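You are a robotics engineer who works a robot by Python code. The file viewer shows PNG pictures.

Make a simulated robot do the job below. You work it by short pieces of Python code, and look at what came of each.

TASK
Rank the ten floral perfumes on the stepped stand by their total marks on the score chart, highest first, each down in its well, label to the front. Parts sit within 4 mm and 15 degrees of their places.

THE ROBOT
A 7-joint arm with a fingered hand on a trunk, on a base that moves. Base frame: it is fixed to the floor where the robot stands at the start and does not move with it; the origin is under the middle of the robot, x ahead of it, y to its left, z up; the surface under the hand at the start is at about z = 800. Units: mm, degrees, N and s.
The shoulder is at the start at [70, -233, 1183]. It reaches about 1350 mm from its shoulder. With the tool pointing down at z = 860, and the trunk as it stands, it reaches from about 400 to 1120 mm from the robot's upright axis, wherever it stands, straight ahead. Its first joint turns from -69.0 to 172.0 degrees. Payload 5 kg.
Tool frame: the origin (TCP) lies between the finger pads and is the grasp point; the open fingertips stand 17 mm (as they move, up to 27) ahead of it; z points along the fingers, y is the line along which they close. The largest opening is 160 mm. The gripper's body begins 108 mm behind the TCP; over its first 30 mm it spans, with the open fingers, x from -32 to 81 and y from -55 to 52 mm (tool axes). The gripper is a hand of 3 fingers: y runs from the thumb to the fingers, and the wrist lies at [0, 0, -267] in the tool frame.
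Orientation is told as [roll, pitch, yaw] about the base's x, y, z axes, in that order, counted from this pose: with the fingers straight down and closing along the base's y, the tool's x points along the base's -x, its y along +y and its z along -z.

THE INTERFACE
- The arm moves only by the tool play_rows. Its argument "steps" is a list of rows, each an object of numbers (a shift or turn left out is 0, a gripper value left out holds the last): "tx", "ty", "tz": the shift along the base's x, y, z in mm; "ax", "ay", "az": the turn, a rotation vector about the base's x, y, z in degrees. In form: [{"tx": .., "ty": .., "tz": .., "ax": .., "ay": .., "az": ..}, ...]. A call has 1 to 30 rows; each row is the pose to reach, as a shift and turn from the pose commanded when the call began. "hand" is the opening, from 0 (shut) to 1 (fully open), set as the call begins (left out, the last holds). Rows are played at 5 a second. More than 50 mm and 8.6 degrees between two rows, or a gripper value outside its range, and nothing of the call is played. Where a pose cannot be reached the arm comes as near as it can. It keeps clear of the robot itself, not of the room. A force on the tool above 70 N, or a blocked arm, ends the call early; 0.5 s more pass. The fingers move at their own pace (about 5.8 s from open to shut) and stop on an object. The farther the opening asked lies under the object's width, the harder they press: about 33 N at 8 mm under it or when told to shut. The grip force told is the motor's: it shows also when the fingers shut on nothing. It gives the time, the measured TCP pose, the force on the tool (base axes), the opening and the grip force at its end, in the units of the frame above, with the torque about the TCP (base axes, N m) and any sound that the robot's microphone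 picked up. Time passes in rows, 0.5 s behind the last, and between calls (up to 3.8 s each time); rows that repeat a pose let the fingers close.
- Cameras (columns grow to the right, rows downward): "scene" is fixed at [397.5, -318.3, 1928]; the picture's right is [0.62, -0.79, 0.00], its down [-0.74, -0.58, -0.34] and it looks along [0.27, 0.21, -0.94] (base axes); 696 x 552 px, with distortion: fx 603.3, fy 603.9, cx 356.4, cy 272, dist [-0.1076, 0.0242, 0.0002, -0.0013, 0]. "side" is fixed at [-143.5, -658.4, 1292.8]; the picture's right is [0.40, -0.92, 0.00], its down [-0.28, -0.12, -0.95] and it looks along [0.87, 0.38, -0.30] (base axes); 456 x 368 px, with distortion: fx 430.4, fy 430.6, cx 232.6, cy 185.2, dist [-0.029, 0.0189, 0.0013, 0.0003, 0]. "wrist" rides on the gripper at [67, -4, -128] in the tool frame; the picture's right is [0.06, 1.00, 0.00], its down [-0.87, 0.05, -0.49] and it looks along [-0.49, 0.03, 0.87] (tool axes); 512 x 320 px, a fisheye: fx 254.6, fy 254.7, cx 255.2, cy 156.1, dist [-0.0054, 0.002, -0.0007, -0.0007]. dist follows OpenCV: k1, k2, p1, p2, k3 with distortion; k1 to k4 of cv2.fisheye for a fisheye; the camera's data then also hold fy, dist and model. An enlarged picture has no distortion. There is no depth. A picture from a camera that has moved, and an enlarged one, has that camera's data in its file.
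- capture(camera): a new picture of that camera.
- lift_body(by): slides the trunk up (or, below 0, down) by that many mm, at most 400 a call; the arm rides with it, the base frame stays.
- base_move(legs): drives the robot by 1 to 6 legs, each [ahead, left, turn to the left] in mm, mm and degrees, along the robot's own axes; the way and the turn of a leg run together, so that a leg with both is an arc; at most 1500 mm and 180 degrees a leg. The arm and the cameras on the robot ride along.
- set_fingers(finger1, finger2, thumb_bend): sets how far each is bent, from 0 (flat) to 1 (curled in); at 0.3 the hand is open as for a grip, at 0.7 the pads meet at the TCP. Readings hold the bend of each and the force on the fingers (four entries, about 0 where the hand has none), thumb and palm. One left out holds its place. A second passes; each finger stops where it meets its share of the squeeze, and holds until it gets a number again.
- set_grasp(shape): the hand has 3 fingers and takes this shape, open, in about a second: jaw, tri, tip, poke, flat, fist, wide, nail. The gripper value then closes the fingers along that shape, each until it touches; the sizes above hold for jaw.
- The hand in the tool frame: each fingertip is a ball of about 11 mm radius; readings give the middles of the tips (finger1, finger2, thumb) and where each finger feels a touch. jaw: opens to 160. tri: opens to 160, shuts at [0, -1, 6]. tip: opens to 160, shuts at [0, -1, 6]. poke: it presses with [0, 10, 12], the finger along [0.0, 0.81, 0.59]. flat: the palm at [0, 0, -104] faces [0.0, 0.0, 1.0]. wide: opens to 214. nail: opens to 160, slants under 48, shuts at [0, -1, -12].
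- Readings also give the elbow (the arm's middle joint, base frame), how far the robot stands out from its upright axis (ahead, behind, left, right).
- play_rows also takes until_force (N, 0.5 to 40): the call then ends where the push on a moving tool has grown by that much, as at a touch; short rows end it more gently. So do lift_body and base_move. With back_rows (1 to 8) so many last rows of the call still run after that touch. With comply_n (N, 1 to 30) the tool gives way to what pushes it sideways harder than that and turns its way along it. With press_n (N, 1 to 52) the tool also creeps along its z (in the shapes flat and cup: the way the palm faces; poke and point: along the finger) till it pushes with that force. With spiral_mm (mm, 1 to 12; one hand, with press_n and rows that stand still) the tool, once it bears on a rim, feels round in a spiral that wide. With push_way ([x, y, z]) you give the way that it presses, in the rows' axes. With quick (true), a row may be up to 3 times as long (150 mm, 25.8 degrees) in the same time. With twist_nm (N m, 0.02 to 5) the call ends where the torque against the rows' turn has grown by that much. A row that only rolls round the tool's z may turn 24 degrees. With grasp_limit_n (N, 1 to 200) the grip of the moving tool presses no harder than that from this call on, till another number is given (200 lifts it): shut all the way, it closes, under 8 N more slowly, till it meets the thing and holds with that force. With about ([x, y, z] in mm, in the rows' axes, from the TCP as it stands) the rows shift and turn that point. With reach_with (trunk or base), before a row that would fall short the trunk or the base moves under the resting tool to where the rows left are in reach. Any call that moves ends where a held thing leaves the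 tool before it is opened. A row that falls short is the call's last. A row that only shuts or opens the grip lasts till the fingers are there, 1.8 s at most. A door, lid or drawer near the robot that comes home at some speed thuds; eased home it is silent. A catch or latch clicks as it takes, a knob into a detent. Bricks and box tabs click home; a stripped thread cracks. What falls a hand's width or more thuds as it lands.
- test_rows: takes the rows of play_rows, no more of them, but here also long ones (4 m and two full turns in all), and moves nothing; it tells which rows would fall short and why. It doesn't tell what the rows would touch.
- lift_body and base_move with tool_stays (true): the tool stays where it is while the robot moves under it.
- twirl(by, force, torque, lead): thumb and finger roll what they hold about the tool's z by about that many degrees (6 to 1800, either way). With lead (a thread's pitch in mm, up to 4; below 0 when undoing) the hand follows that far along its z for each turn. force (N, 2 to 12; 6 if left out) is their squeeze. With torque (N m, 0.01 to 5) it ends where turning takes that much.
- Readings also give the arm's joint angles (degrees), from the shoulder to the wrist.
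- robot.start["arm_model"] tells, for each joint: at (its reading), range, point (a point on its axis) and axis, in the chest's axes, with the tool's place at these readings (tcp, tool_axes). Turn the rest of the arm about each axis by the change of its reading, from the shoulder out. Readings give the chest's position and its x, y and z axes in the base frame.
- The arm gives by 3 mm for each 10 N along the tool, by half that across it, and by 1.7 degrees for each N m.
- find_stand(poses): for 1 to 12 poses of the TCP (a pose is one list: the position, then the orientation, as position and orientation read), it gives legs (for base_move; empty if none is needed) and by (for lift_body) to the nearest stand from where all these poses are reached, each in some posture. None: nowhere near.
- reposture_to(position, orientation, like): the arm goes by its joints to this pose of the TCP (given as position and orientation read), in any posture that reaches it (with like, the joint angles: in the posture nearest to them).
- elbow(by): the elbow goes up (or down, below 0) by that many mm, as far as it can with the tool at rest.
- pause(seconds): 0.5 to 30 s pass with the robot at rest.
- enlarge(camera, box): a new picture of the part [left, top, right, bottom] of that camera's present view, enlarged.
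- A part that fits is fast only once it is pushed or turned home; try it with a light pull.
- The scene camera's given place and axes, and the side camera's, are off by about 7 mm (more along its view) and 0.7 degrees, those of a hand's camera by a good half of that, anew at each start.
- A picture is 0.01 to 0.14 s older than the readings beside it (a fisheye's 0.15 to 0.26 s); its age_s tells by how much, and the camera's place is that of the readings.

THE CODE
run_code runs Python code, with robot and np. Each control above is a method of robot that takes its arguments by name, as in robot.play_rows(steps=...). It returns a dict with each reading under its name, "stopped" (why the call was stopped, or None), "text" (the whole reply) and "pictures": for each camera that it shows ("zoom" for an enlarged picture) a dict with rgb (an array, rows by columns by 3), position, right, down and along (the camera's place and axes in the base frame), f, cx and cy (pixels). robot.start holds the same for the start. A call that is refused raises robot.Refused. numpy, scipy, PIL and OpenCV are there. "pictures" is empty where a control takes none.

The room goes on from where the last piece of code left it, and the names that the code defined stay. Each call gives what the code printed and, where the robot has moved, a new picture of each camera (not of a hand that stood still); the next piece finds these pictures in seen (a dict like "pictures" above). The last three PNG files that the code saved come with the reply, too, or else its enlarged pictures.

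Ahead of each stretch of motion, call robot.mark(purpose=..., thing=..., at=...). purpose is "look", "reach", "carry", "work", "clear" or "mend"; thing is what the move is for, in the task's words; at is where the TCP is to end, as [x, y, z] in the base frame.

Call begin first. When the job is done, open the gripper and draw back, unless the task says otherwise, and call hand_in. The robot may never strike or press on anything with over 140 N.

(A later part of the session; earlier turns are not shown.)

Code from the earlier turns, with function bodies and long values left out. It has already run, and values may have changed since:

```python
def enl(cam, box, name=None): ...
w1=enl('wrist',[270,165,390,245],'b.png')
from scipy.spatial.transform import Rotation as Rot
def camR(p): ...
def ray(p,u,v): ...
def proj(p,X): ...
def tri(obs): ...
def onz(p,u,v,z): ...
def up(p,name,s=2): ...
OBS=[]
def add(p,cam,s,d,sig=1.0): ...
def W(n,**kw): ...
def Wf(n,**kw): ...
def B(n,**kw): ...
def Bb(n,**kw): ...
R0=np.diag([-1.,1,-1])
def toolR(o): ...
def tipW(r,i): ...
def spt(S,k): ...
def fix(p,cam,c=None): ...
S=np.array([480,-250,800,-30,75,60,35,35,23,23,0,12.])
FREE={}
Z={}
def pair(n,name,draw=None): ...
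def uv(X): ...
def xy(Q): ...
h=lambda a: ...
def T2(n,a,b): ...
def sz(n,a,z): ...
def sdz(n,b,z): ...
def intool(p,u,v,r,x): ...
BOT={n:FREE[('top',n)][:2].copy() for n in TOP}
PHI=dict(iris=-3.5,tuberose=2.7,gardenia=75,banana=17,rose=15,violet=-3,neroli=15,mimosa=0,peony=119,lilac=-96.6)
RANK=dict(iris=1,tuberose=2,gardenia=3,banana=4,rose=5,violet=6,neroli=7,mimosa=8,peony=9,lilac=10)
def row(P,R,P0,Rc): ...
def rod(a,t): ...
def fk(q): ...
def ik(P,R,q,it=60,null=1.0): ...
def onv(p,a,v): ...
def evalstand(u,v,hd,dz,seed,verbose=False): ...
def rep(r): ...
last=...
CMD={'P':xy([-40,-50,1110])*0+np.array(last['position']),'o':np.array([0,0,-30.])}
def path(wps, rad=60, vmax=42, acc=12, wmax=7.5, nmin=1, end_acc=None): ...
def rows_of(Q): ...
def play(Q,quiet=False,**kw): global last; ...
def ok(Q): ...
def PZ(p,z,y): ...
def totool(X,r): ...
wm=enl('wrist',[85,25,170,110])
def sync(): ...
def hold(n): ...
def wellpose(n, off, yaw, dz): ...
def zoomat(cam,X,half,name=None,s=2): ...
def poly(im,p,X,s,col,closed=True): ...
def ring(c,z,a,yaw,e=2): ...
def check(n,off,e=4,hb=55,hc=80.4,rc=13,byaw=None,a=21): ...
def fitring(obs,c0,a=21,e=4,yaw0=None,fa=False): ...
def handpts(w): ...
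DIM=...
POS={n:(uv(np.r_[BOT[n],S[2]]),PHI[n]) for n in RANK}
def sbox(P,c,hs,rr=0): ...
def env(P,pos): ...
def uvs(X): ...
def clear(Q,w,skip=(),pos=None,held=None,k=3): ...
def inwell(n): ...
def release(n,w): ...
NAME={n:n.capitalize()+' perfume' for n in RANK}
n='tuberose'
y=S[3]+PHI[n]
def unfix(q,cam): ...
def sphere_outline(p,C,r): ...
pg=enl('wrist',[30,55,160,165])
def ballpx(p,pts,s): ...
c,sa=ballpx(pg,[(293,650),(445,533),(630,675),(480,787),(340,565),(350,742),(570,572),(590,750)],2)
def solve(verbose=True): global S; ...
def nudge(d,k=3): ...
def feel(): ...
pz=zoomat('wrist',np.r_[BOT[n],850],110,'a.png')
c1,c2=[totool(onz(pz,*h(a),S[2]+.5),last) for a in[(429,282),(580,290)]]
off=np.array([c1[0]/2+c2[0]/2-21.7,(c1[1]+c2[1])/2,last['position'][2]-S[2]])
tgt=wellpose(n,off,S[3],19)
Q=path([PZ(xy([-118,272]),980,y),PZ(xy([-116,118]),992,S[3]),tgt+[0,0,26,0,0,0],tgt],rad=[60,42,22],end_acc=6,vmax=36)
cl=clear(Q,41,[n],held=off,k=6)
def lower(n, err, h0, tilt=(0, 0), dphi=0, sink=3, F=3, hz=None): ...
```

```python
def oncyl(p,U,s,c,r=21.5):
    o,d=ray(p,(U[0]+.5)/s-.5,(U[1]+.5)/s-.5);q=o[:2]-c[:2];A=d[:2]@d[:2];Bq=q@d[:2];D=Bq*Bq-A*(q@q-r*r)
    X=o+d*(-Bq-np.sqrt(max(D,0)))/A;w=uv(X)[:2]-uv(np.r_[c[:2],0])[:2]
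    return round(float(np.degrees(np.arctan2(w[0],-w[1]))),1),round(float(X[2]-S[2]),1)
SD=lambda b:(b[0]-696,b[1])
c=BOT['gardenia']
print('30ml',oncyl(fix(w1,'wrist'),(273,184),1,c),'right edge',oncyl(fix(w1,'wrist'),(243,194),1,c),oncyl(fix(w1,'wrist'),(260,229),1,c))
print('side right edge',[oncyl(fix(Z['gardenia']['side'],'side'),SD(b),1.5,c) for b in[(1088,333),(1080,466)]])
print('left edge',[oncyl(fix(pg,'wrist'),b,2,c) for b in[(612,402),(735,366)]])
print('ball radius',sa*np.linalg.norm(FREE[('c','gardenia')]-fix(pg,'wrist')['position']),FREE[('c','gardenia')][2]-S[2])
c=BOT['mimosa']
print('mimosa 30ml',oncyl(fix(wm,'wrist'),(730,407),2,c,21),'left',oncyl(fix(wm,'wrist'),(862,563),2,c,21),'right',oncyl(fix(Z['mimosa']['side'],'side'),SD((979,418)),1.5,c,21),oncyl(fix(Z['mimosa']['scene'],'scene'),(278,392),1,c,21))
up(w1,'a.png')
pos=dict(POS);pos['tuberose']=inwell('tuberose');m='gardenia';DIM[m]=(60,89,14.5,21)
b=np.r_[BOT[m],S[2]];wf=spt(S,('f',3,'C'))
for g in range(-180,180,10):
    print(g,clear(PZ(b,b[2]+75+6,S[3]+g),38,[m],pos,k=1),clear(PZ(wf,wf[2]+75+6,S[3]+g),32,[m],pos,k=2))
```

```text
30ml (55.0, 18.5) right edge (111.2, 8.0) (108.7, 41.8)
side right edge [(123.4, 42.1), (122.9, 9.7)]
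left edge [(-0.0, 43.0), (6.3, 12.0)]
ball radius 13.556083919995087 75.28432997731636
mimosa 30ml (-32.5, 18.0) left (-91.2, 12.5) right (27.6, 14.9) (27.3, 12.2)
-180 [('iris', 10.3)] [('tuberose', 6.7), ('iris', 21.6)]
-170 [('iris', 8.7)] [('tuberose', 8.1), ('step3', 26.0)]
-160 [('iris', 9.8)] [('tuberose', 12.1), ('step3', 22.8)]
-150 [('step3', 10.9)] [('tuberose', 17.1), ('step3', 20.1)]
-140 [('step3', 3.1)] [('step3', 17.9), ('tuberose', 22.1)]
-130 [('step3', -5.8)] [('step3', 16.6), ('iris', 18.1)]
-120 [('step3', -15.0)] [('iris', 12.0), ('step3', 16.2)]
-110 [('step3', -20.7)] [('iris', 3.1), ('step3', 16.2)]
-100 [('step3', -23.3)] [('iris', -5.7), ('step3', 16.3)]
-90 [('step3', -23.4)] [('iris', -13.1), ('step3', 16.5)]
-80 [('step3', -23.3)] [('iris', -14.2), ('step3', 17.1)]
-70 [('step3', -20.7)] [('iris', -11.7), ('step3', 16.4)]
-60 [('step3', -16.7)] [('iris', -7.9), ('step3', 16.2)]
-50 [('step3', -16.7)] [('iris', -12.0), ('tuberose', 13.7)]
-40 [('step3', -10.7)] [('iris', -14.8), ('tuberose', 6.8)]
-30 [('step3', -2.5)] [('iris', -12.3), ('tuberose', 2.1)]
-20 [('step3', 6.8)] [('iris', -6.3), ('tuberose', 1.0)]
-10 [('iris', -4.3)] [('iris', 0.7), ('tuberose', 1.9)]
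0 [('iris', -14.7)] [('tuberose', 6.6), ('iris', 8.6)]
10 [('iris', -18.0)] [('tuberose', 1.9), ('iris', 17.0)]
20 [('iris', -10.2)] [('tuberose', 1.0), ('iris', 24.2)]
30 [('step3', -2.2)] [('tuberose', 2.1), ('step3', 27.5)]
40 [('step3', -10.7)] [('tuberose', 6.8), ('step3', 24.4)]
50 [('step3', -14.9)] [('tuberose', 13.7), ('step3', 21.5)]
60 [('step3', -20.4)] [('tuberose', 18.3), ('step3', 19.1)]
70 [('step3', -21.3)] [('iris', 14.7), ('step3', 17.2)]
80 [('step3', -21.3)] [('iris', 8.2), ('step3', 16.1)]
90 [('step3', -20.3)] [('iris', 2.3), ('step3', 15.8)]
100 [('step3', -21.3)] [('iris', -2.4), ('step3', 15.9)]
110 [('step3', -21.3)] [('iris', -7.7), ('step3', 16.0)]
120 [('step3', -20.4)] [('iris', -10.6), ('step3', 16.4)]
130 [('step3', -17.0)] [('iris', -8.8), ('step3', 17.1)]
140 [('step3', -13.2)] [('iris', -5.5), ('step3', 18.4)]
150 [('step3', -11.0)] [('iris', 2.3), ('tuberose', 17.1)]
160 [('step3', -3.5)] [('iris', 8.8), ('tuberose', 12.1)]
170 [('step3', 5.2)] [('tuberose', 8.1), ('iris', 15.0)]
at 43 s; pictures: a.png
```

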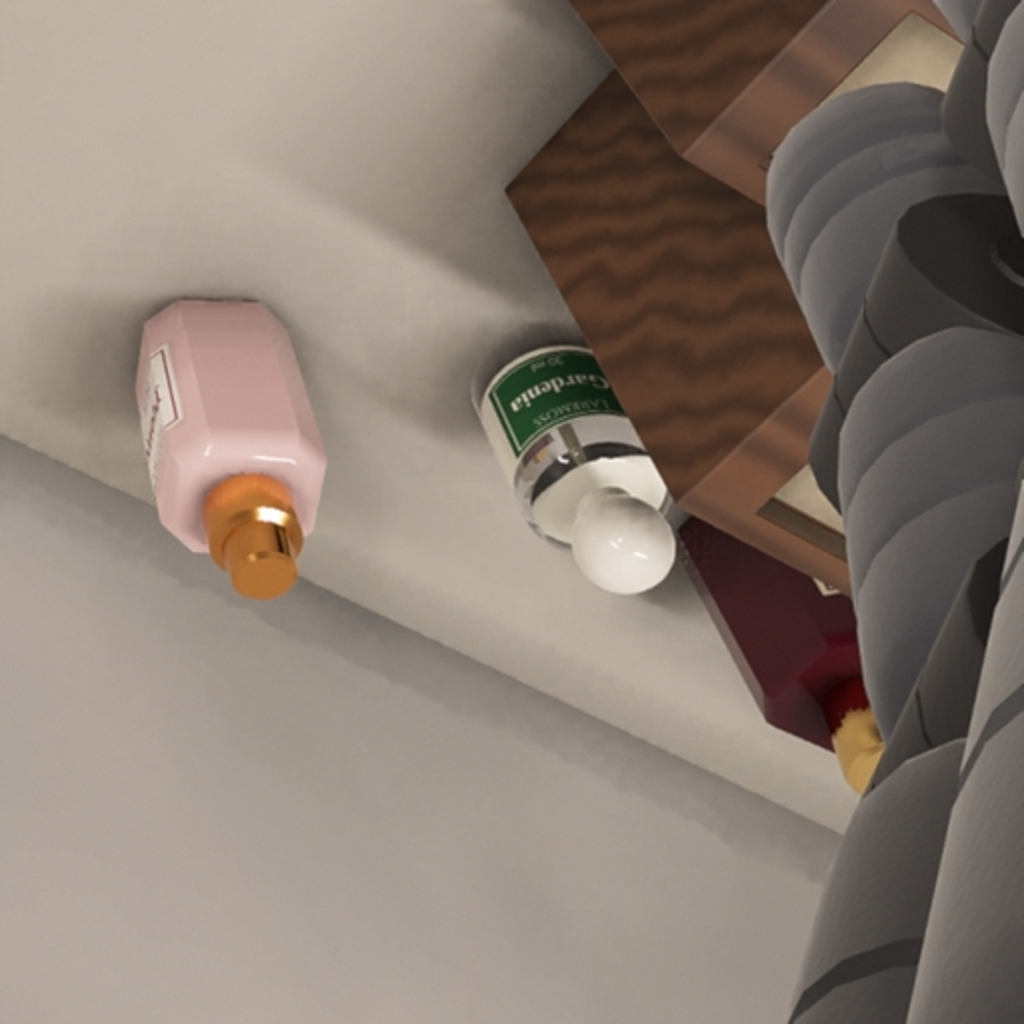

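```python
PHI['gardenia']=60;PHI['mimosa']=-32
def Rz(a): return rod([0,0,1],np.radians(a))
def pose_from(base,phi,hg,g,lean,ldir,cen=(0,3,5.5),yref=None):
    # tool pose whose grip centre sits hg above the bottle's base; g, lean are relative to the bottle
    ld=np.radians(ldir+S[3]-90)
    R=Rz(phi)@rod([-np.sin(ld),np.cos(ld),0],np.radians(lean))@toolR([0,0,S[3]+g])
    o=Rot.from_matrix(R@R0).as_euler('xyz',degrees=True);o[2]+=360*np.round((S[3]+g+phi-o[2])/360)
    return np.r_[np.array(base)+[0,0,hg]-R@np.array(cen),o]
res=[]
for lean in(0,8,14,20):
  best=[]
  for ld in([0] if lean==0 else range(-90,91,22)):
    for g in range(-170,170,10):
        a=clear(pose_from(b,60,75,g,lean,ld),38,[m],pos,k=1)[0]
        if a[1]<2: continue
        c_=clear(pose_from(wf,0,75,g,lean,ld),32,[m],pos,k=1)[0];best.append((min(a[1],c_[1]),lean,ld,g,a,c_))
  for r in sorted(best,reverse=True)[:6]: print(r)
```

```text
(3.3, 0, 0, 160, ('step3', 3.3), ('iris', 7.8))
(1.7, 0, 0, 150, ('step3', 10.4), ('iris', 1.7))
(-6.7, 0, 0, 140, ('iris', 8.9), ('iris', -6.7))
(-8.6, 0, 0, 110, ('step3', 5.7), ('iris', -8.6))
(-11.2, 0, 0, -80, ('iris', 4.5), ('iris', -11.2))
(-11.4, 0, 0, 130, ('iris', 8.9), ('iris', -11.4))
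(6.7, 8, 20, 160, ('step3', 6.8), ('iris', 6.7))
(5.6, 8, -68, 150, ('step3', 6.3), ('iris', 5.6))
(5.4, 8, 42, 160, ('step3', 7.0), ('iris', 5.4))
(5.0, 8, -46, 150, ('step3', 8.6), ('iris', 5.0))
(4.5, 8, -2, 160, ('step3', 4.5), ('iris', 8.3))
(4.0, 8, 86, 160, ('step3', 6.0), ('iris', 4.0))
(8.2, 14, -2, 160, ('step3', 8.2), ('iris', 9.2))
(6.9, 14, -46, 150, ('step3', 6.9), ('iris', 8.4))
(6.3, 14, -24, 150, ('step3', 12.9), ('iris', 6.3))
(6.1, 14, 20, 160, ('step3', 9.9), ('iris', 6.1))
(4.7, 14, -68, 140, ('iris', 8.6), ('iris', 4.7))
(4.0, 14, -46, 140, ('step3', 17.3), ('iris', 4.0))
(9.5, 20, -24, 150, ('peony', 12.7), ('iris', 9.5))
(8.5, 20, -24, 160, ('step3', 8.5), ('iris', 14.7))
(8.5, 20, -46, 140, ('peony', 12.4), ('iris', 8.5))
(8.1, 20, -46, 150, ('step3', 8.1), ('iris', 12.3))
(6.7, 20, -68, 140, ('iris', 6.7), ('iris', 9.3))
(6.2, 20, -68, 130, ('iris', 8.4), ('iris', 6.2))
at 43 s; pictures: none, as the robot has not moved
```

```python
def jointsfor(q6,seed=None):
    C=np.array(last['chest position']);A=np.array(last['chest axes']);s=np.array(last['joint angles'],float)
    s[6]=np.clip(s[6]-(q6[5]-CMD['o'][2]),-165,165)
    q,e,ps=ik(A@(q6[:3]-C),A@toolR(q6[3:]),s,null=0,it=25);return q,e,uv(A.T@ps[3]+C)
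allr=[]
for lean in(6,10,14,18,24,30,38):
  best=[]
  for ld in range(-60,181,15):
    for g in list(range(-110,-9,5))+list(range(110,171,5))+[-150,-140,-130,-120,0,10,20,30,40,50]:
        a=clear(pose_from(b,60,75,g,lean,ld),36,[m],pos,k=1)[0]
        if a[1]<3: continue
        c_=clear(pose_from(wf,0,75,g,lean,ld),30,[m],pos,k=1)[0];best.append((min(a[1],c_[1]),lean,ld,g,a,c_))
  for sel in(lambda r:r[3]<100,lambda r:r[3]>100):
    for r in sorted(filter(sel,best),reverse=True)[:2]:
        q,e,E=jointsfor(pose_from(b,60,75,r[3],r[1],r[2]));print(r,q.round(0),round(e,1))
```

```text
(-8.8, 6, -45, -40, ('step3', 4.7), ('iris', -8.8)) [  88.   37. -121.   77.  -56.   11.   23.] 0.0
(-8.8, 6, -60, -40, ('step3', 3.2), ('iris', -8.8)) [  88.   38. -121.   79.  -54.    9.   23.] 0.0
(6.3, 6, 30, 160, ('step3', 6.3), ('iris', 6.7)) [  93.   30. -131.   75.  -56.   16. -172.] 2.4
(6.2, 6, 45, 160, ('step3', 6.3), ('iris', 6.2)) [  92.   29. -130.   75.  -57.   15. -172.] 2.2
(-4.1, 10, 0, -55, ('iris', 4.7), ('iris', -4.1)) [  88.   32. -122.   70.  -61.   19.   35.] 0.0
(-4.6, 10, -30, -50, ('iris', 5.0), ('iris', -4.6)) [  88.   36. -121.   74.  -57.   17.   30.] 0.0
(7.2, 10, 15, 160, ('step3', 7.8), ('iris', 7.2)) [  94.   27. -136.   72.  -52.   25. -172.] 2.4
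(6.9, 10, -15, 155, ('step3', 8.2), ('iris', 6.9)) [  90.   33. -126.   73.  -55.   20. -172.] 1.3
(0.5, 14, 45, -105, ('step3', 3.0), ('iris', 0.5)) [  89.   26. -126.   64.  -69.   20.   85.] 0.0
(-0.3, 14, -30, -60, ('iris', 5.0), ('iris', -0.3)) [  87.   36. -120.   71.  -56.   22.   38.] 0.0
(8.6, 14, 0, 160, ('step3', 8.6), ('iris', 9.1)) [  95.   27. -140.   70.  -48.   33. -172.] 1.8
(8.2, 14, -15, 155, ('step3', 10.1), ('iris', 8.2)) [  91.   32. -130.   70.  -53.   27. -172.] 1.5
(4.0, 18, 45, -110, ('wall', 4.0), ('iris', 5.0)) [  88.   22. -128.   59.  -72.   25.   87.] 0.0
(3.8, 18, 60, -110, ('step3', 5.2), ('iris', 3.8)) [  88.   21. -128.   61.  -73.   20.   90.] 0.0
(9.8, 18, 0, 160, ('step3', 11.5), ('iris', 9.8)) [  95.   24. -144.   66.  -46.   40. -172.] 1.1
(9.7, 18, -15, 155, ('step3', 12.7), ('iris', 9.7)) [  92.   30. -134.   67.  -50.   35. -172.] 1.2
(8.1, 24, -60, -60, ('iris', 11.0), ('iris', 8.1)) [  84.   44. -117.   76.  -45.   23.   37.] 0.0
(7.7, 24, -45, -60, ('peony', 10.5), ('iris', 7.7)) [  85.   40. -118.   70.  -51.   29.   35.] 0.0
(9.8, 24, -60, 140, ('peony', 9.8), ('iris', 10.9)) [  85.   44. -117.   77.  -45.   23. -163.] 0.0
(9.0, 24, -45, 150, ('peony', 9.0), ('iris', 14.5)) [  87.   39. -122.   71.  -47.   30. -172.] 0.6
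(12.8, 30, -60, -60, ('peony', 13.4), ('iris', 12.8)) [  83.   45. -116.   74.  -42.   28.   35.] 0.0
(12.0, 30, -60, -65, ('peony', 16.9), ('iris', 12.0)) [  83.   45. -116.   74.  -42.   28.   40.] 0.0
(8.7, 30, -60, 115, ('peony', 8.7), ('iris', 9.0)) [  83.   45. -116.   75.  -42.   28. -139.] 0.0
(8.7, 30, -60, 110, ('step3', 8.7), ('iris', 9.6)) [  83.   45. -116.   75.  -42.   28. -134.] 0.0
(14.7, 38, -60, -75, ('step3', 18.4), ('iris', 14.7)) [  80.   47. -114.   71.  -38.   36.   49.] 0.0
(14.6, 38, -60, -70, ('peony', 14.6), ('iris', 15.8)) [  80.   47. -114.   71.  -38.   36.   44.] 0.0
(7.7, 38, -60, 110, ('peony', 7.7), ('iris', 12.0)) [  80.   47. -114.   72.  -38.   36. -136.] 0.0
(6.1, 38, -60, 115, ('peony', 6.1), ('iris', 11.5)) [  80.   47. -114.   72.  -38.   36. -141.] 0.0
at 43 s; pictures: none, as the robot has not moved
```

```python
best=[]
for lean in(10,13,16,19,22):
  for ld in range(-90,31,10):
    for g in range(136,160,3):
        qp=pose_from(b,60,75.3,g,lean,ld);R=toolR(qp[3:]);sf=99
        for t,r_ in(((15,22.3,6),11),((-15,22.3,6),11),((0,-23,5),12.5)):
            T=qp[:3]+R@t-b;sf=min(sf,np.hypot(np.hypot(*T[:2])-20,T[2]-57)-r_)
        a=clear(qp,36,[m],pos,k=1)[0];c_=clear(pose_from(wf,0,75.3,g,lean,ld),30,[m],pos,k=1)[0]
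        if min(a[1],c_[1])>5: q,e,E=jointsfor(qp);best.append((min(a[1],c_[1]),lean,ld,g,a,c_,round(float(sf),1),float(q[6].round(0)),round(float(e),1)))
for r in sorted([r for r in best if r[6]>1 and r[7]>-171],reverse=True)[:14]: print(r)
```

```text
(8.6, 16, -40, 148, ('step3', 11.0), ('iris', 8.6), 1.5, -169.0, 0.0)
(8.1, 16, -50, 145, ('step3', 10.8), ('iris', 8.1), 1.1, -166.0, 0.0)
(7.6, 16, -30, 148, ('step3', 14.1), ('iris', 7.6), 1.9, -170.0, 0.0)
(7.4, 16, -40, 145, ('step3', 14.0), ('iris', 7.4), 1.7, -166.0, 0.0)
(7.4, 13, -50, 148, ('step3', 8.1), ('iris', 7.4), 2.2, -168.0, 0.0)
(7.0, 16, -50, 142, ('step3', 13.9), ('iris', 7.0), 1.3, -163.0, 0.0)
(6.8, 13, -40, 148, ('step3', 10.6), ('iris', 6.8), 2.6, -168.0, 0.0)
(6.7, 10, -40, 151, ('step3', 7.7), ('iris', 6.7), 3.6, -170.0, 0.0)
(6.4, 13, -60, 145, ('step3', 8.9), ('iris', 6.4), 2.0, -164.0, 0.0)
(6.3, 16, -30, 145, ('step3', 16.3), ('iris', 6.3), 1.7, -167.0, 0.0)
(6.2, 16, -40, 142, ('step3', 16.9), ('iris', 6.2), 1.9, -164.0, 0.0)
(6.2, 13, -70, 145, ('iris', 6.2), ('iris', 6.6), 1.9, -164.0, 0.0)
(6.1, 10, -70, 148, ('step3', 6.2), ('iris', 6.1), 3.1, -166.0, 0.0)
(6.0, 16, -50, 139, ('step3', 17.0), ('iris', 6.0), 1.5, -160.0, 0.0)
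at 43 s; pictures: none, as the robot has not moved
```

```python
def release(n,w,wps,**kw):
    POS[n]=inwell(n);Q=np.vstack([hold(1),path(wps,**kw)]);cl=clear(Q,w,[n]);print('clear',len(Q),cl)
    assert cl[0][1]>2
    robot.mark(purpose='clear',thing=NAME[n],at=[float(a) for a in Q[-1][:3]]);return play(Q,hand=w/160)
release('tuberose',53,[PZ(CMD['P'],1030,S[3])])
n='gardenia';GP=dict(hg=75.3,g=147,lean=15,ldir=-40)
qp=pose_from(b,60,**GP);print(qp)
ez=np.array([0,0,1,0,0,0.]);ev=np.r_[xy([0,1])-xy([0,0]),0,0,0,0];eu=np.r_[xy([1,0])-xy([0,0]),0,0,0,0]
Q=path([PZ(xy([-40,130]),1068,S[3]+12),qp+ez*185+ev*10,qp+ez*45+ev*2],rad=[40,45],wmax=14,end_acc=8);cl=clear(Q,40,k=5);print(len(Q),cl)
robot.mark(purpose='reach',thing=NAME[n],at=[float(a) for a in qp[:3]])
if ok(np.vstack([Q,qp])[-30:]) and cl[0][1]>4 and len(Q)<=30:
    play(Q,hand=38/160,quick=True)
    pz=zoomat('wrist',FREE[('c',n)],90,'a.png');print((proj(pz,FREE[('c',n)])+.5)*2-.5)
```

```text
clear 7 [('step3', 18.8), ('iris', 21.6), ('step2', 29.5)]
t 45.6 stop None pos [636.1, -337.8, 1030.5] uv [ -42.11  122.35 1030.5 ] ori [-0.2, 0.0, -27.7] F [0.1, 0.1, 0.1] w 52.9 0.1 
 q [101.9, 45.8, -119.2, 109.7, -68.2, 0.6, 61.8] elbow [ 278. -102. 1554.] 
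[ 749.42 -426.59  879.93  -14.89    1.81  178.91]
22 [('gardenia', 16.8), ('step3', 20.5), ('wall', 24.8), ('iris', 26.7), ('tuberose', 31.8)]
would fall short: row 15, 16, 17, 18, 19, 20, 21, 22, 23 (row 15: joint 5, 7 at its end (1 is at the shoulder); short by 1.0 mm and 39.0 degrees; another posture of the arm reaches the last pose; with reach_with the robot looks for a place from which the rows are in reach)
fingertips at the last pose, as now bent (base frame): [[764.0, -461.0, 866.0], [734.0, -460.0, 865.0], [750.0, -389.0, 885.0]]
at 46 s; pictures: scene, wrist, side
```

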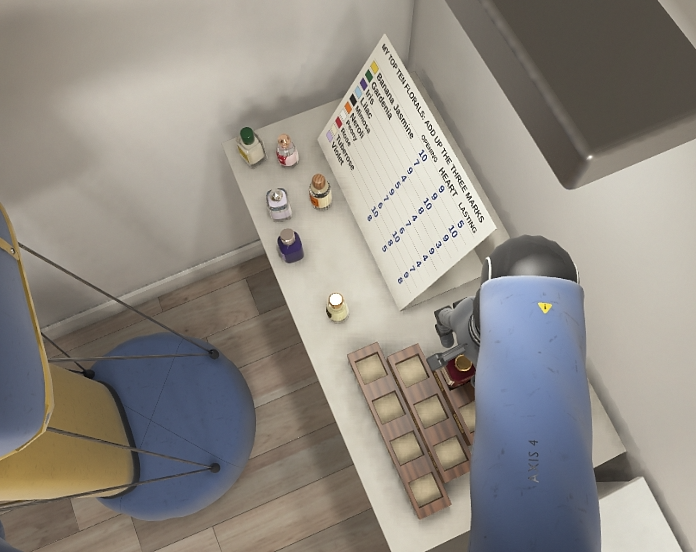

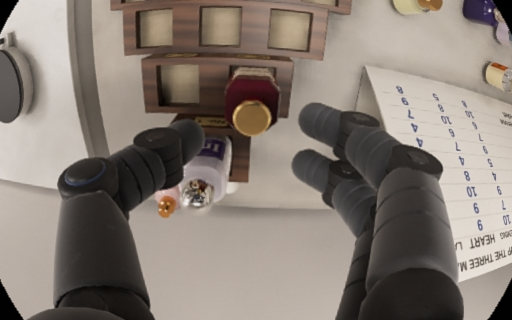

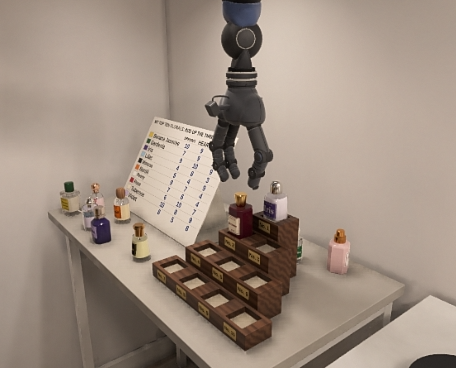

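```python
def rows_of(Q):
    out=[];prev=np.zeros(3)
    for q in Q:
        r=row(q[:3],toolR(q[3:]),CMD['P'],toolR(CMD['o']));a=np.array([r['ax'],r['ay'],r['az']]);L=np.linalg.norm(a)
        if L>90:
            a2=a*(L-360)/L
            if np.linalg.norm(a2-prev)<np.linalg.norm(a-prev): a=a2
        prev=a;r.update(ax=float(a[0]),ay=float(a[1]),az=float(a[2]));out.append(r)
    return out
print(np.array([[r[k] for k in('tx','ty','tz','ax','ay','az')] for r in rows_of(Q)]).round(0))
print(ok(np.vstack([Q,qp])))
```

```text
[[   1.   -1.    7.   -0.    0.    2.]
 [   4.   -3.   22.   -0.    0.    8.]
 [   9.   -7.   35.   -1.    0.   19.]
 [  17.  -13.   38.   -1.    1.   32.]
 [  25.  -20.   37.   -3.    1.   46.]
 [  33.  -26.   37.   -4.    0.   60.]
 [  42.  -32.   37.   -5.   -0.   74.]
 [  50.  -38.   37.   -6.   -1.   87.]
 [  58.  -45.   37.   -8.   -2.  101.]
 [  67.  -51.   36.   -9.   -4.  115.]
 [  75.  -57.   36.  -10.   -6.  129.]
 [  83.  -63.   36.  -11.   -8.  142.]
 [  91.  -70.   36.  -11.  -11.  156.]
 [ 100.  -76.   36.  -12.  -14.  170.]
 [ 108.  -82.   35.  -11.  -18.  183.]
 [ 116.  -88.   32.  -11.  -23.  197.]
 [ 119.  -91.   -3.  -10.  -26.  205.]
 [ 118.  -90.  -39.  -10.  -26.  205.]
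 [ 116.  -90.  -67.  -10.  -26.  205.]
 [ 115.  -89.  -88.  -10.  -26.  205.]
 [ 115.  -89. -100.  -10.  -26.  205.]
 [ 114.  -89. -105.  -10.  -26.  205.]]
True
at 46 s; pictures: scene, wrist, side
```

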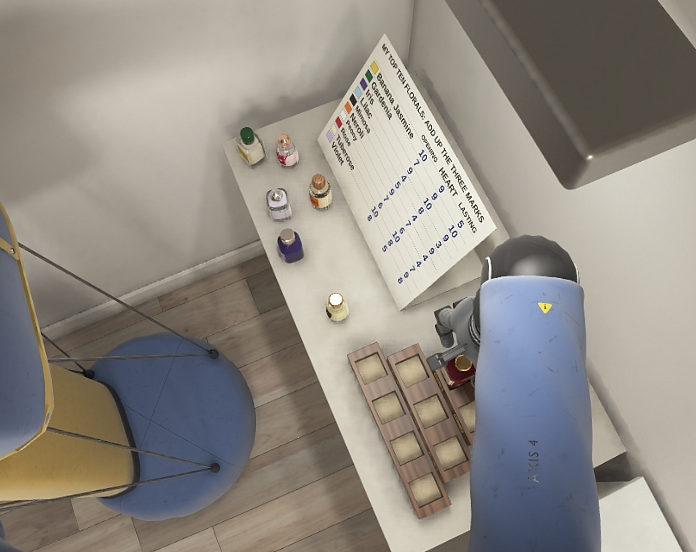

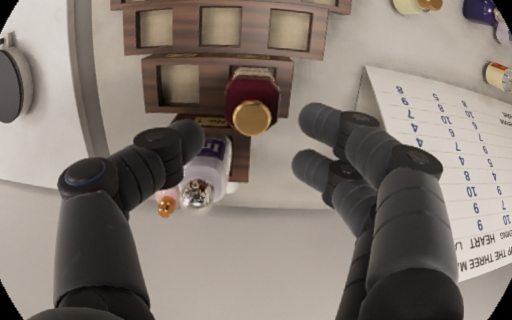

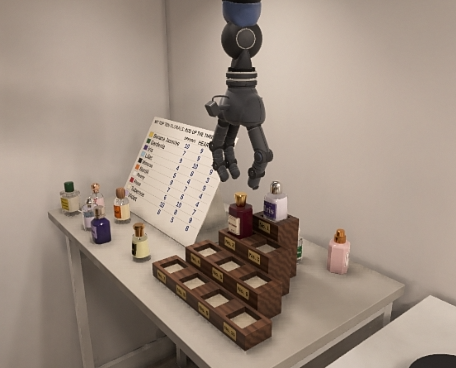

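```python
play(Q,hand=38/160,quick=True)
pz=zoomat('wrist',FREE[('c',n)],100,'a.png');print((proj(pz,FREE[('c',n)])+.5)*2-.5, CMD);feel()
```

```text
t 50.3 stop None pos [750.7, -426.8, 925.0] uv [-16.96 265.26 925.  ] ori [-15.0, 1.8, 178.7] F [-0.2, 0.2, -0.4] w 38.4 0.1 
 q [96.2, 36.9, -130.4, 78.7, -48.0, 24.9, -161.1] elbow [ 212.  -50. 1514.] 
[[488.26 559.59]] {'P': array([ 751.19, -427.52,  924.93]), 'o': array([-14.89,   1.81, 178.91])}
tips [[15.3, 28.7, 5.6], [-15.1, 29.4, 6.3], [0.0, -31.3, 4.6]] touch None ff [0.0, 0.0, 0.1, 0.0, 0.1, 0.0]
at 50 s; pictures: scene, wrist, side, a.png
```

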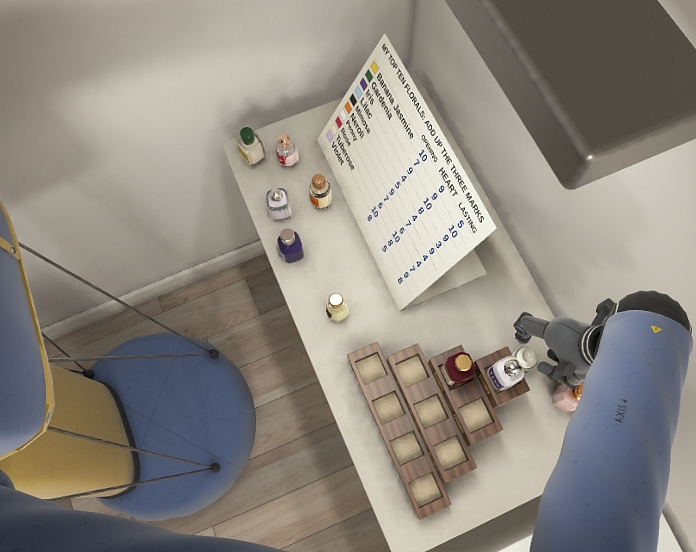

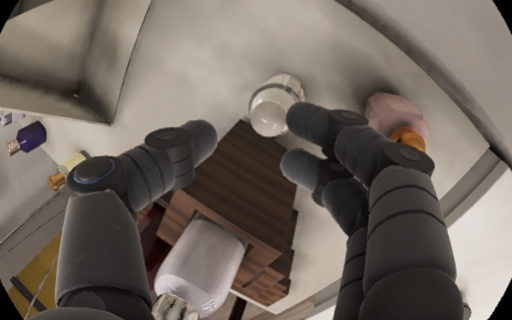

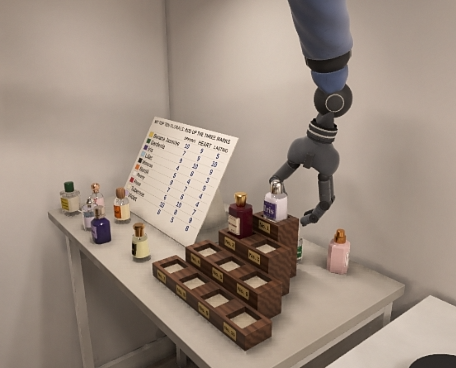

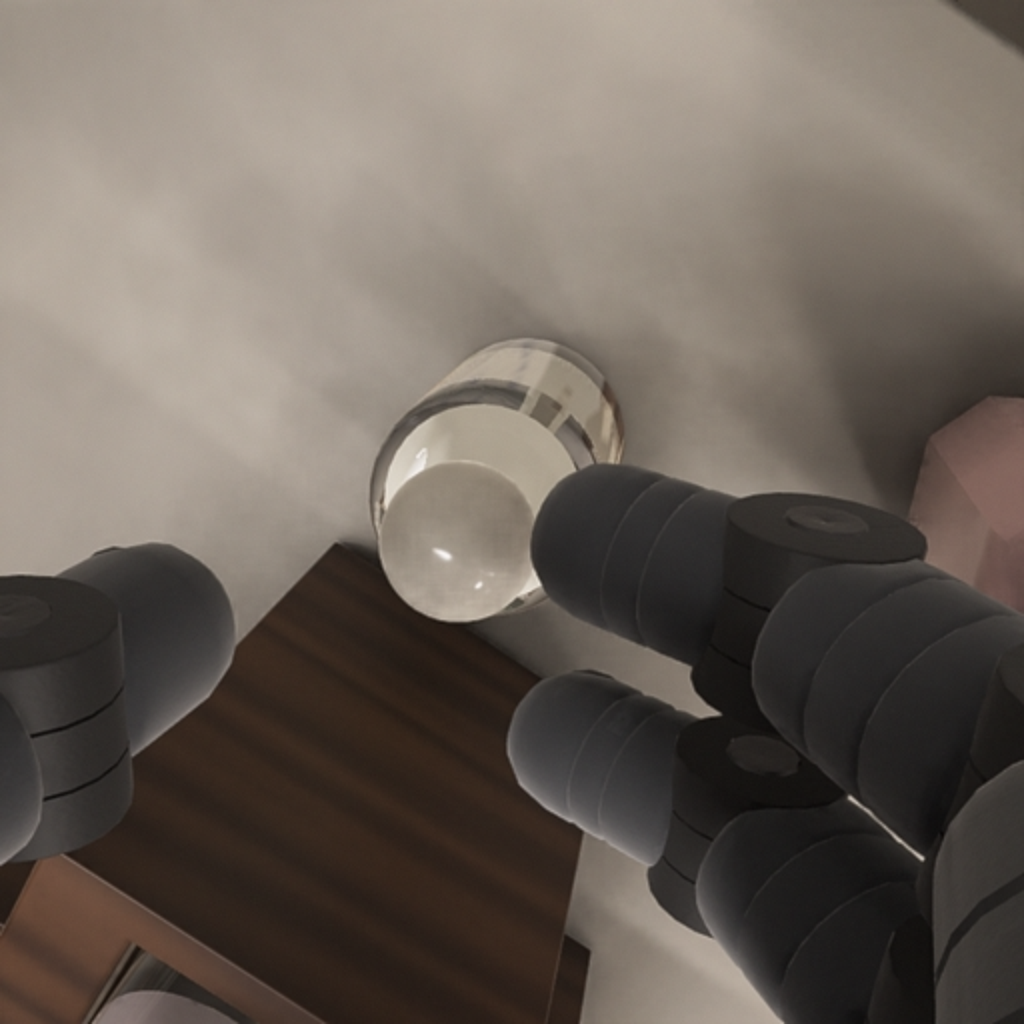

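```python
pzu2=unfix(pz,'wrist')
c,sa=ballpx(pz,[(381,540),(455,461),(462,621),(403,485),(405,598),(515,485),(517,598)],2);print(c,13.5/sa,np.linalg.norm(FREE[('c',n)]-pz['position']))
add(pzu2,'wrist',2,{('c','gardenia'):c,**Bb(3,BL=(335,541),BR=(588,712)),**B(3,BL=(43,846))},sig=1.5);OBS[:]=[o for o in OBS if not(o[0] is pzu2 and o[4] in(('t',3,'BR'),('b',3,'BL')))]
pb=enl('wrist',[150,150,320,320]);up(pb,'a.png')
pp=enl('wrist',[355,80,445,170]);up(pp,'b.png')
OBS[:]=[(o[:5]+(6,) if(o[1]=='wrist' and o[4][0]=='X') else o) for o in OBS]
solve()
print(uv(FREE[('c',n)]),FREE[('c',n)])
for k in [('b',3,'BR'),('b',3,'FR'),('b',2,'BR'),('t',2,'BR'),('b',2,'FR'),('w',1,'BL'),('w',1,'BR'),('b',3,'FL'),('b',1,'BR'),('t',1,'BR')]: print(k,(proj(fix(pb,'wrist'),spt(S,k))+.5)*2-.5)
```

```text
(np.float64(459.7681150641779), np.float64(542.047406827083)) 190.20712373094366 187.57118636562913
S [ 509.91 -316.46  800.21  -27.84   78.13   61.85   31.22   35.18   23.43
   23.39    1.46   12.09]
{'scene': array([-1.77,  7.24, -6.72,  0.43,  0.33,  0.44]), 'side': array([-0.37,  3.07, -0.94,  0.59,  0.11,  0.17]), 'wrist': array([ 1.21, -0.98,  2.33,  0.59, -0.12, -0.33])}
rms 0.6368002572576845
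[ 193.6 -514.9 1261.7] [-0.01  0.25  0.05  0.06  0.02  0.01]
[ 399.6 -655.8 1260.6] [ 0.25  0.56 -0.65  0.1  -0.01 -0.03]
[ 424.2 -228.1 1239.1] [-0.   -0.43  0.69  0.08 -0.   -0.03]
[ 613.1 -376.4 1122.9] [ 0.76  0.08  0.46  0.07 -0.1  -0.05]
[ 643.3   33.4 1073.1] [ 0.07  0.53 -0.66  0.03 -0.01 -0.01]
[ 749.5 -311.5  988.7] [-0.56 -0.3   0.04 -0.06  0.03 -0.02]
[ 813.5 -456.7 1052.3] [ 0.47  0.1   0.02  0.02 -0.09 -0.01]
scene ('b', 3) [-3.06  1.55]
scene ('b', 2) [-2.14  1.98]
side ('X', np.float64(450.68852663620993)) [-0.54 -0.07]
wrist ('top', 'tuberose') [1.13 3.  ]
wrist ('top', 'peony') [0.13 2.58]
side ('X', np.float64(516.8774849734064)) [ 0.92 -0.36]
side ('X', np.float64(542.7238413526595)) [ 0.43 -0.03]
side ('X', np.float64(438.44810757744546)) [ 0.03 -0.22]
wrist ('X', np.float64(812.4789503162423)) [-1.85 -0.95]
wrist ('X', np.float64(839.4019913665838)) [-1.63 -1.42]
wrist ('X', np.float64(792.5895097921332)) [-0.16 -1.12]
[-15.35 264.74 875.86] [ 751.18 -426.51  875.86]
('b', 3, 'BR') [[788.56 530.22]]
('b', 3, 'FR') [[569.63 728.77]]
('b', 2, 'BR') [[808.46 661.02]]
('t', 2, 'BR') [[863.01 304.73]]
('b', 2, 'FR') [[641.67 793.81]]
('w', 1, 'BL') [[351.48 298.4 ]]
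('w', 1, 'BR') [[650.19 489.83]]
('b', 3, 'FL') [[126.12 449.63]]
('b', 1, 'BR') [[819.54 733.84]]
('t', 1, 'BR') [[849.91 511.29]]
at 50 s; pictures: a.png, b.png
```

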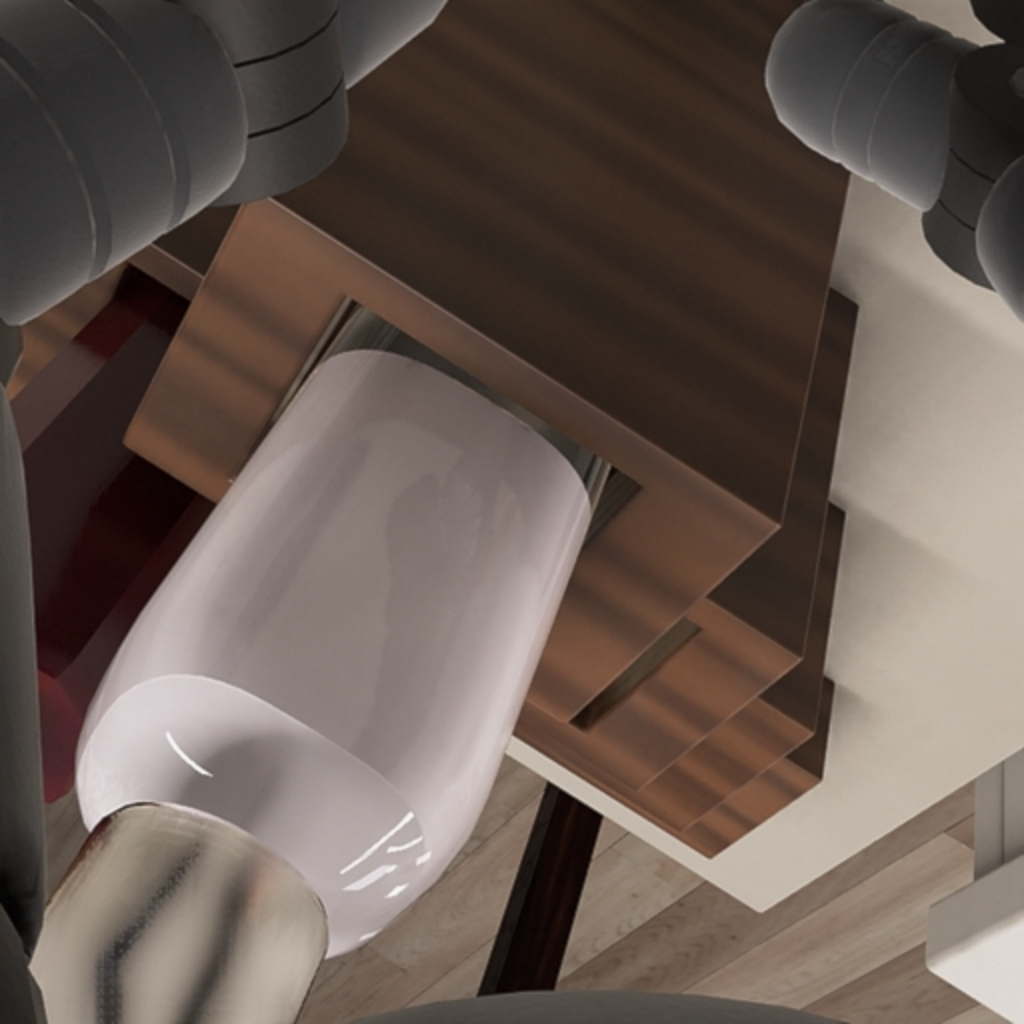

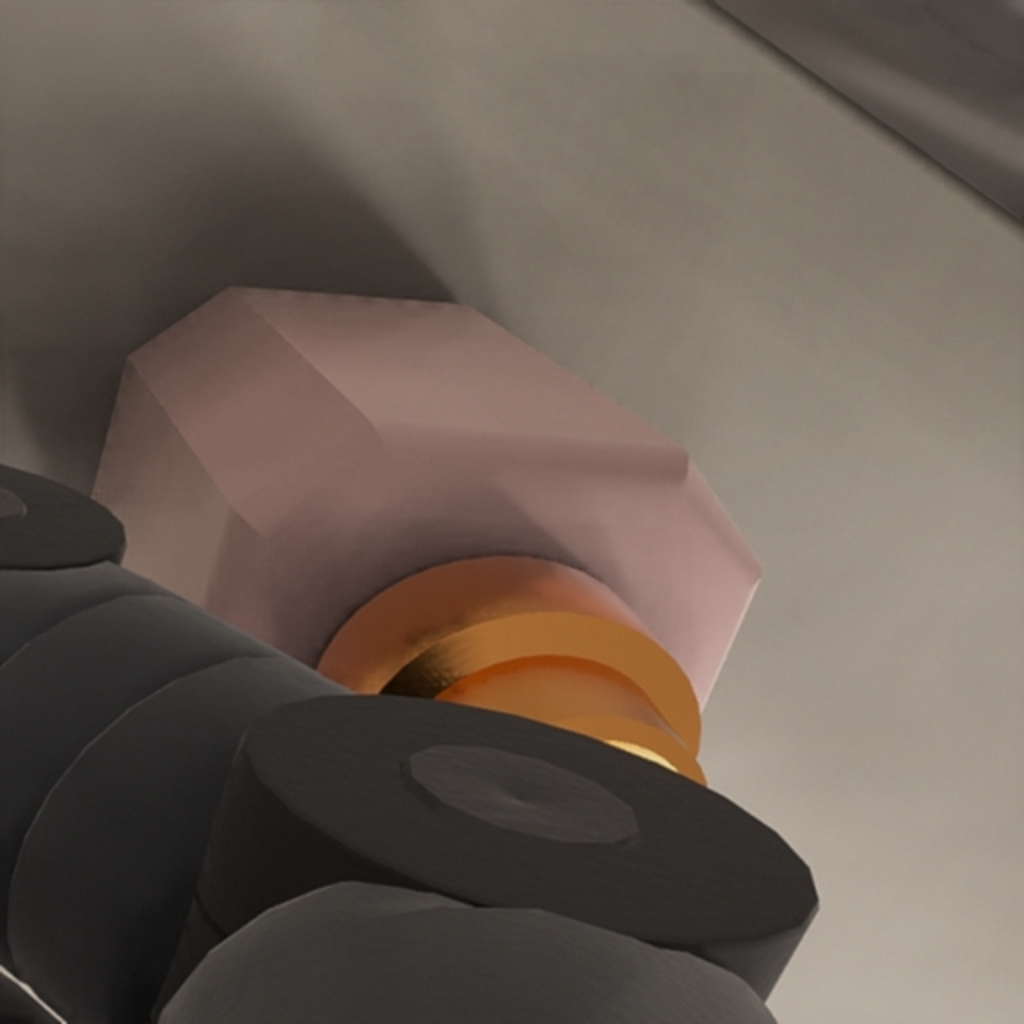

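```python
add(pb,'wrist',2,{**B(3,BR=(781,527),FR=(568,724),FL=(123,442)),**B(2,BR=(803,659)),**Bb(2,BR=(859,306)),**W(1,BL=(347,295),BR=(643,487)),**B(1,BR=(815,733)),**Bb(1,BR=(846,511)),**B(0,BR=(823,779),FR=(711,859))},sig=1.3)
solve()
for k in FREE: BOT[k[1]]=FREE[k][:2].copy()
for m_ in RANK: POS[m_]=(uv(np.r_[BOT[m_],S[2]]),PHI[m_]) if RANK[m_]>2 else inwell(m_)
ballW=onz(fix(pzu2,'wrist'),*h(c),FREE[('c',n)][2]);print(ballW,FREE[('c',n)])
CEN=(-0.7,2.7,5.5);GP['hg']=74.8
b=np.r_[ballW[:2],S[2]];qp=pose_from(b,60,cen=CEN,**GP)
qp[:3]+=0.5*(CMD['P']-last['position'])
Q=path([qp],end_acc=5,acc=8);print(clear(Q,38,[n]))
play(Q)
pz=zoomat('wrist',FREE[('c',n)],100,'a.png');print((proj(pz,ballW)+.5)*2-.5,totool(ballW,last))
```

```text
S [ 509.82 -316.3   800.23  -27.84   78.13   61.86   31.18   35.13   23.43
   23.39    1.48   12.1 ]
{'scene': array([-1.93,  7.29, -6.79,  0.42,  0.34,  0.44]), 'side': array([-0.24,  2.93, -0.84,  0.61,  0.13,  0.15]), 'wrist': array([ 1.36, -0.9 ,  2.17,  0.56, -0.09, -0.31])}
rms 0.6344700459967992
[ 193.6 -514.9 1261.7] [-0.02  0.27  0.04  0.07  0.01 -0.01]
[ 399.6 -655.8 1260.6] [ 0.25  0.58 -0.65  0.12 -0.02 -0.04]
[ 424.2 -228.1 1239.1] [-0.02 -0.44  0.81  0.08 -0.02 -0.05]
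[ 613.1 -376.4 1122.9] [ 0.79  0.03  0.55  0.07 -0.11 -0.06]
[ 643.3   33.4 1073.1] [ 0.09  0.48 -0.62  0.03 -0.01 -0.01]
[ 749.5 -311.5  988.7] [-0.53 -0.41  0.18 -0.06  0.02 -0.02]
[ 813.5 -456.7 1052.3] [ 0.46  0.28 -0.33 -0.01 -0.02  0.05]
scene ('b', 3) [-3.11  1.52]
scene ('b', 2) [-2.17  1.95]
side ('X', np.float64(450.68852663620993)) [-0.52 -0.1 ]
wrist ('top', 'tuberose') [1.17 3.07]
wrist ('top', 'peony') [0.14 2.58]
side ('X', np.float64(516.8774849734064)) [ 0.95 -0.35]
side ('X', np.float64(542.7238413526595)) [ 0.46 -0.03]
side ('X', np.float64(438.44810757744546)) [ 0.05 -0.22]
wrist ('X', np.float64(812.4789503162423)) [-1.92 -0.92]
wrist ('X', np.float64(839.4019913665838)) [-1.7  -1.41]
wrist ('X', np.float64(792.5895097921332)) [-0.18 -1.12]
[ 751.3  -425.7   875.82] [ 751.14 -426.37  875.82]
[('step3', 12.6), ('peony', 20.0), ('iris', 21.8)]
t 51.7 stop None pos [752.3, -424.5, 881.4] uv [-17.56 264.95 881.4 ] ori [-15.0, 1.7, 178.7] F [0.6, 1.0, 0.2] w 38.4 0.1 
 q [92.7, 35.6, -130.4, 76.0, -45.9, 24.3, -161.6] elbow [ 205.  -42. 1486.] 
[[503.3 525.2]] [-1.13  2.62  5.04]
at 52 s; pictures: scene, wrist, side, a.png
```

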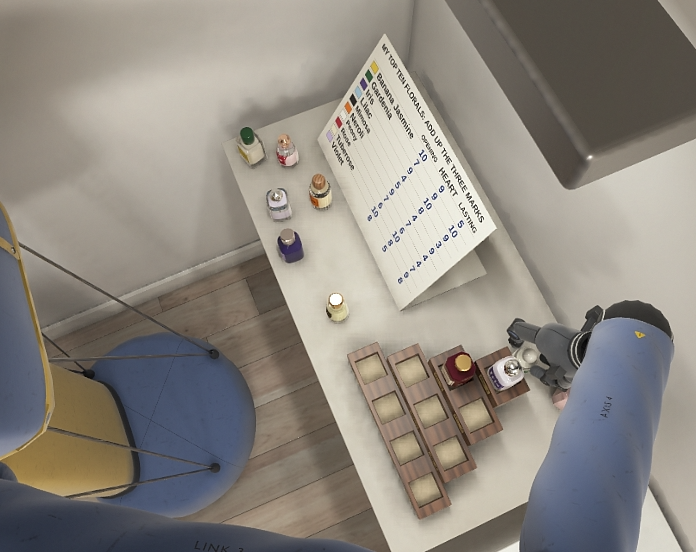

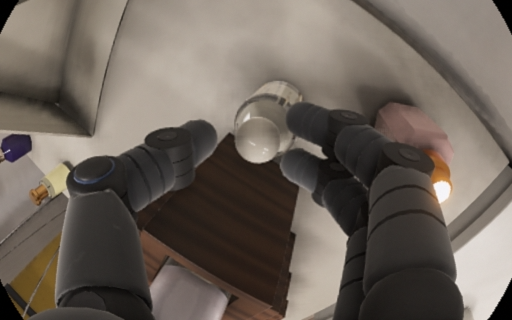

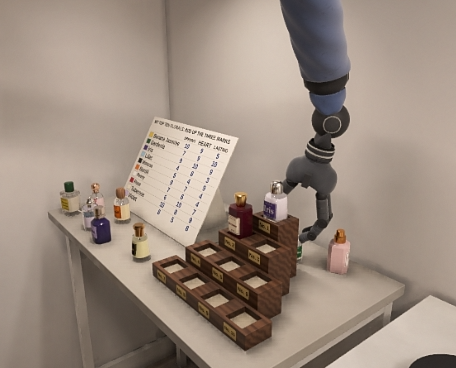

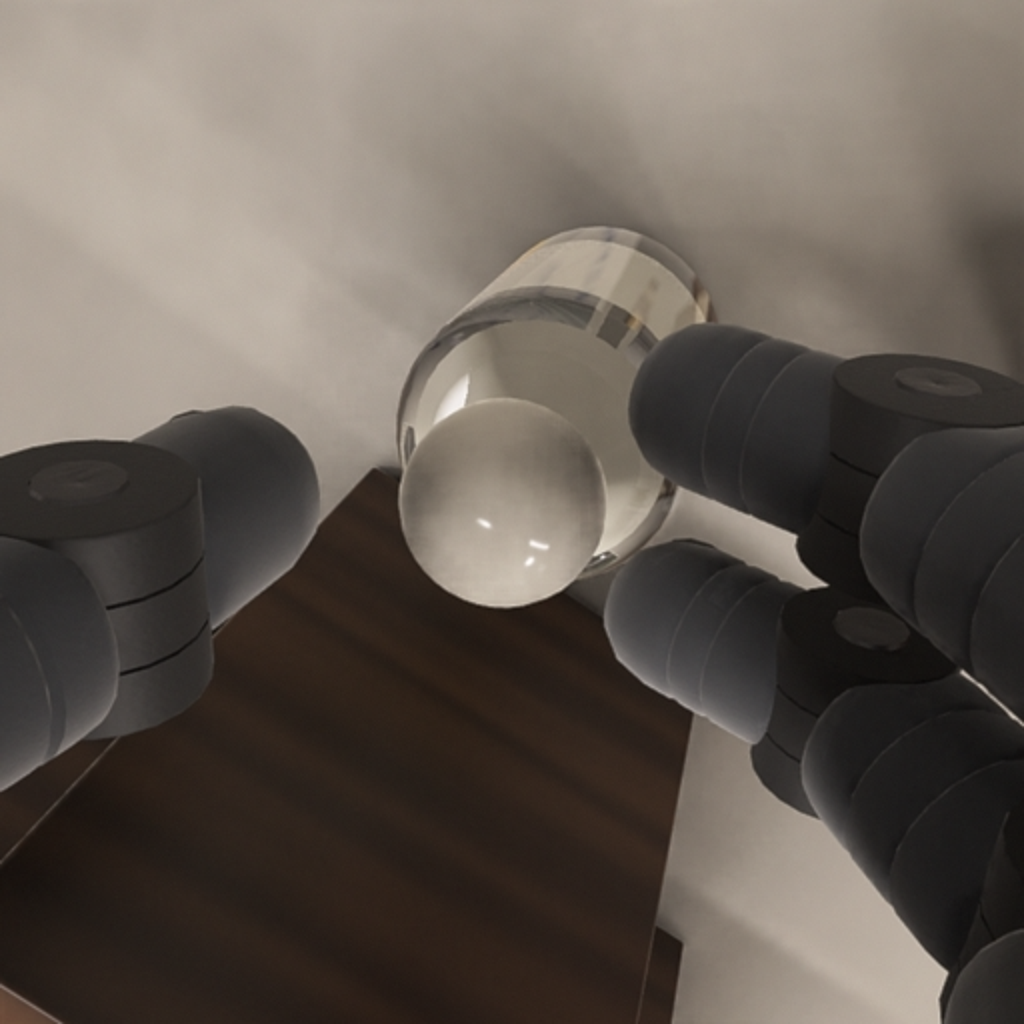

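```python
r_=robot.capture(camera='wrist');print(r_['text'])
pz=zoomat('wrist',FREE[('c',n)],100,'a.png');print((proj(pz,ballW)+.5)*2-.5,(proj(pz,spt(S,('t',3,'BL')))+.5)*2-.5,(proj(pz,spt(S,('t',2,'BR')))+.5)*2-.5,pz['position'],pz['age_s'])
print(seen['wrist']['position'],last['pictures']['wrist']['position'],r_['pictures']['wrist']['position'])
```

```text
taken
[[503.3 525.2]] [[376.54 480.33]] [[687.57 957.34]] [ 814.27 -454.83 1004.89] 0.171
Traceback (most recent call last):
  File "code47", line 3, in <module>
    print(seen['wrist']['position'],last['pictures']['wrist']['position'],r_['pictures']['wrist']['position'])
                                    ~~~~~~~~~~~~~~~~^^^^^^^^^
KeyError: 'wrist'
at 52 s; pictures: a.png
```

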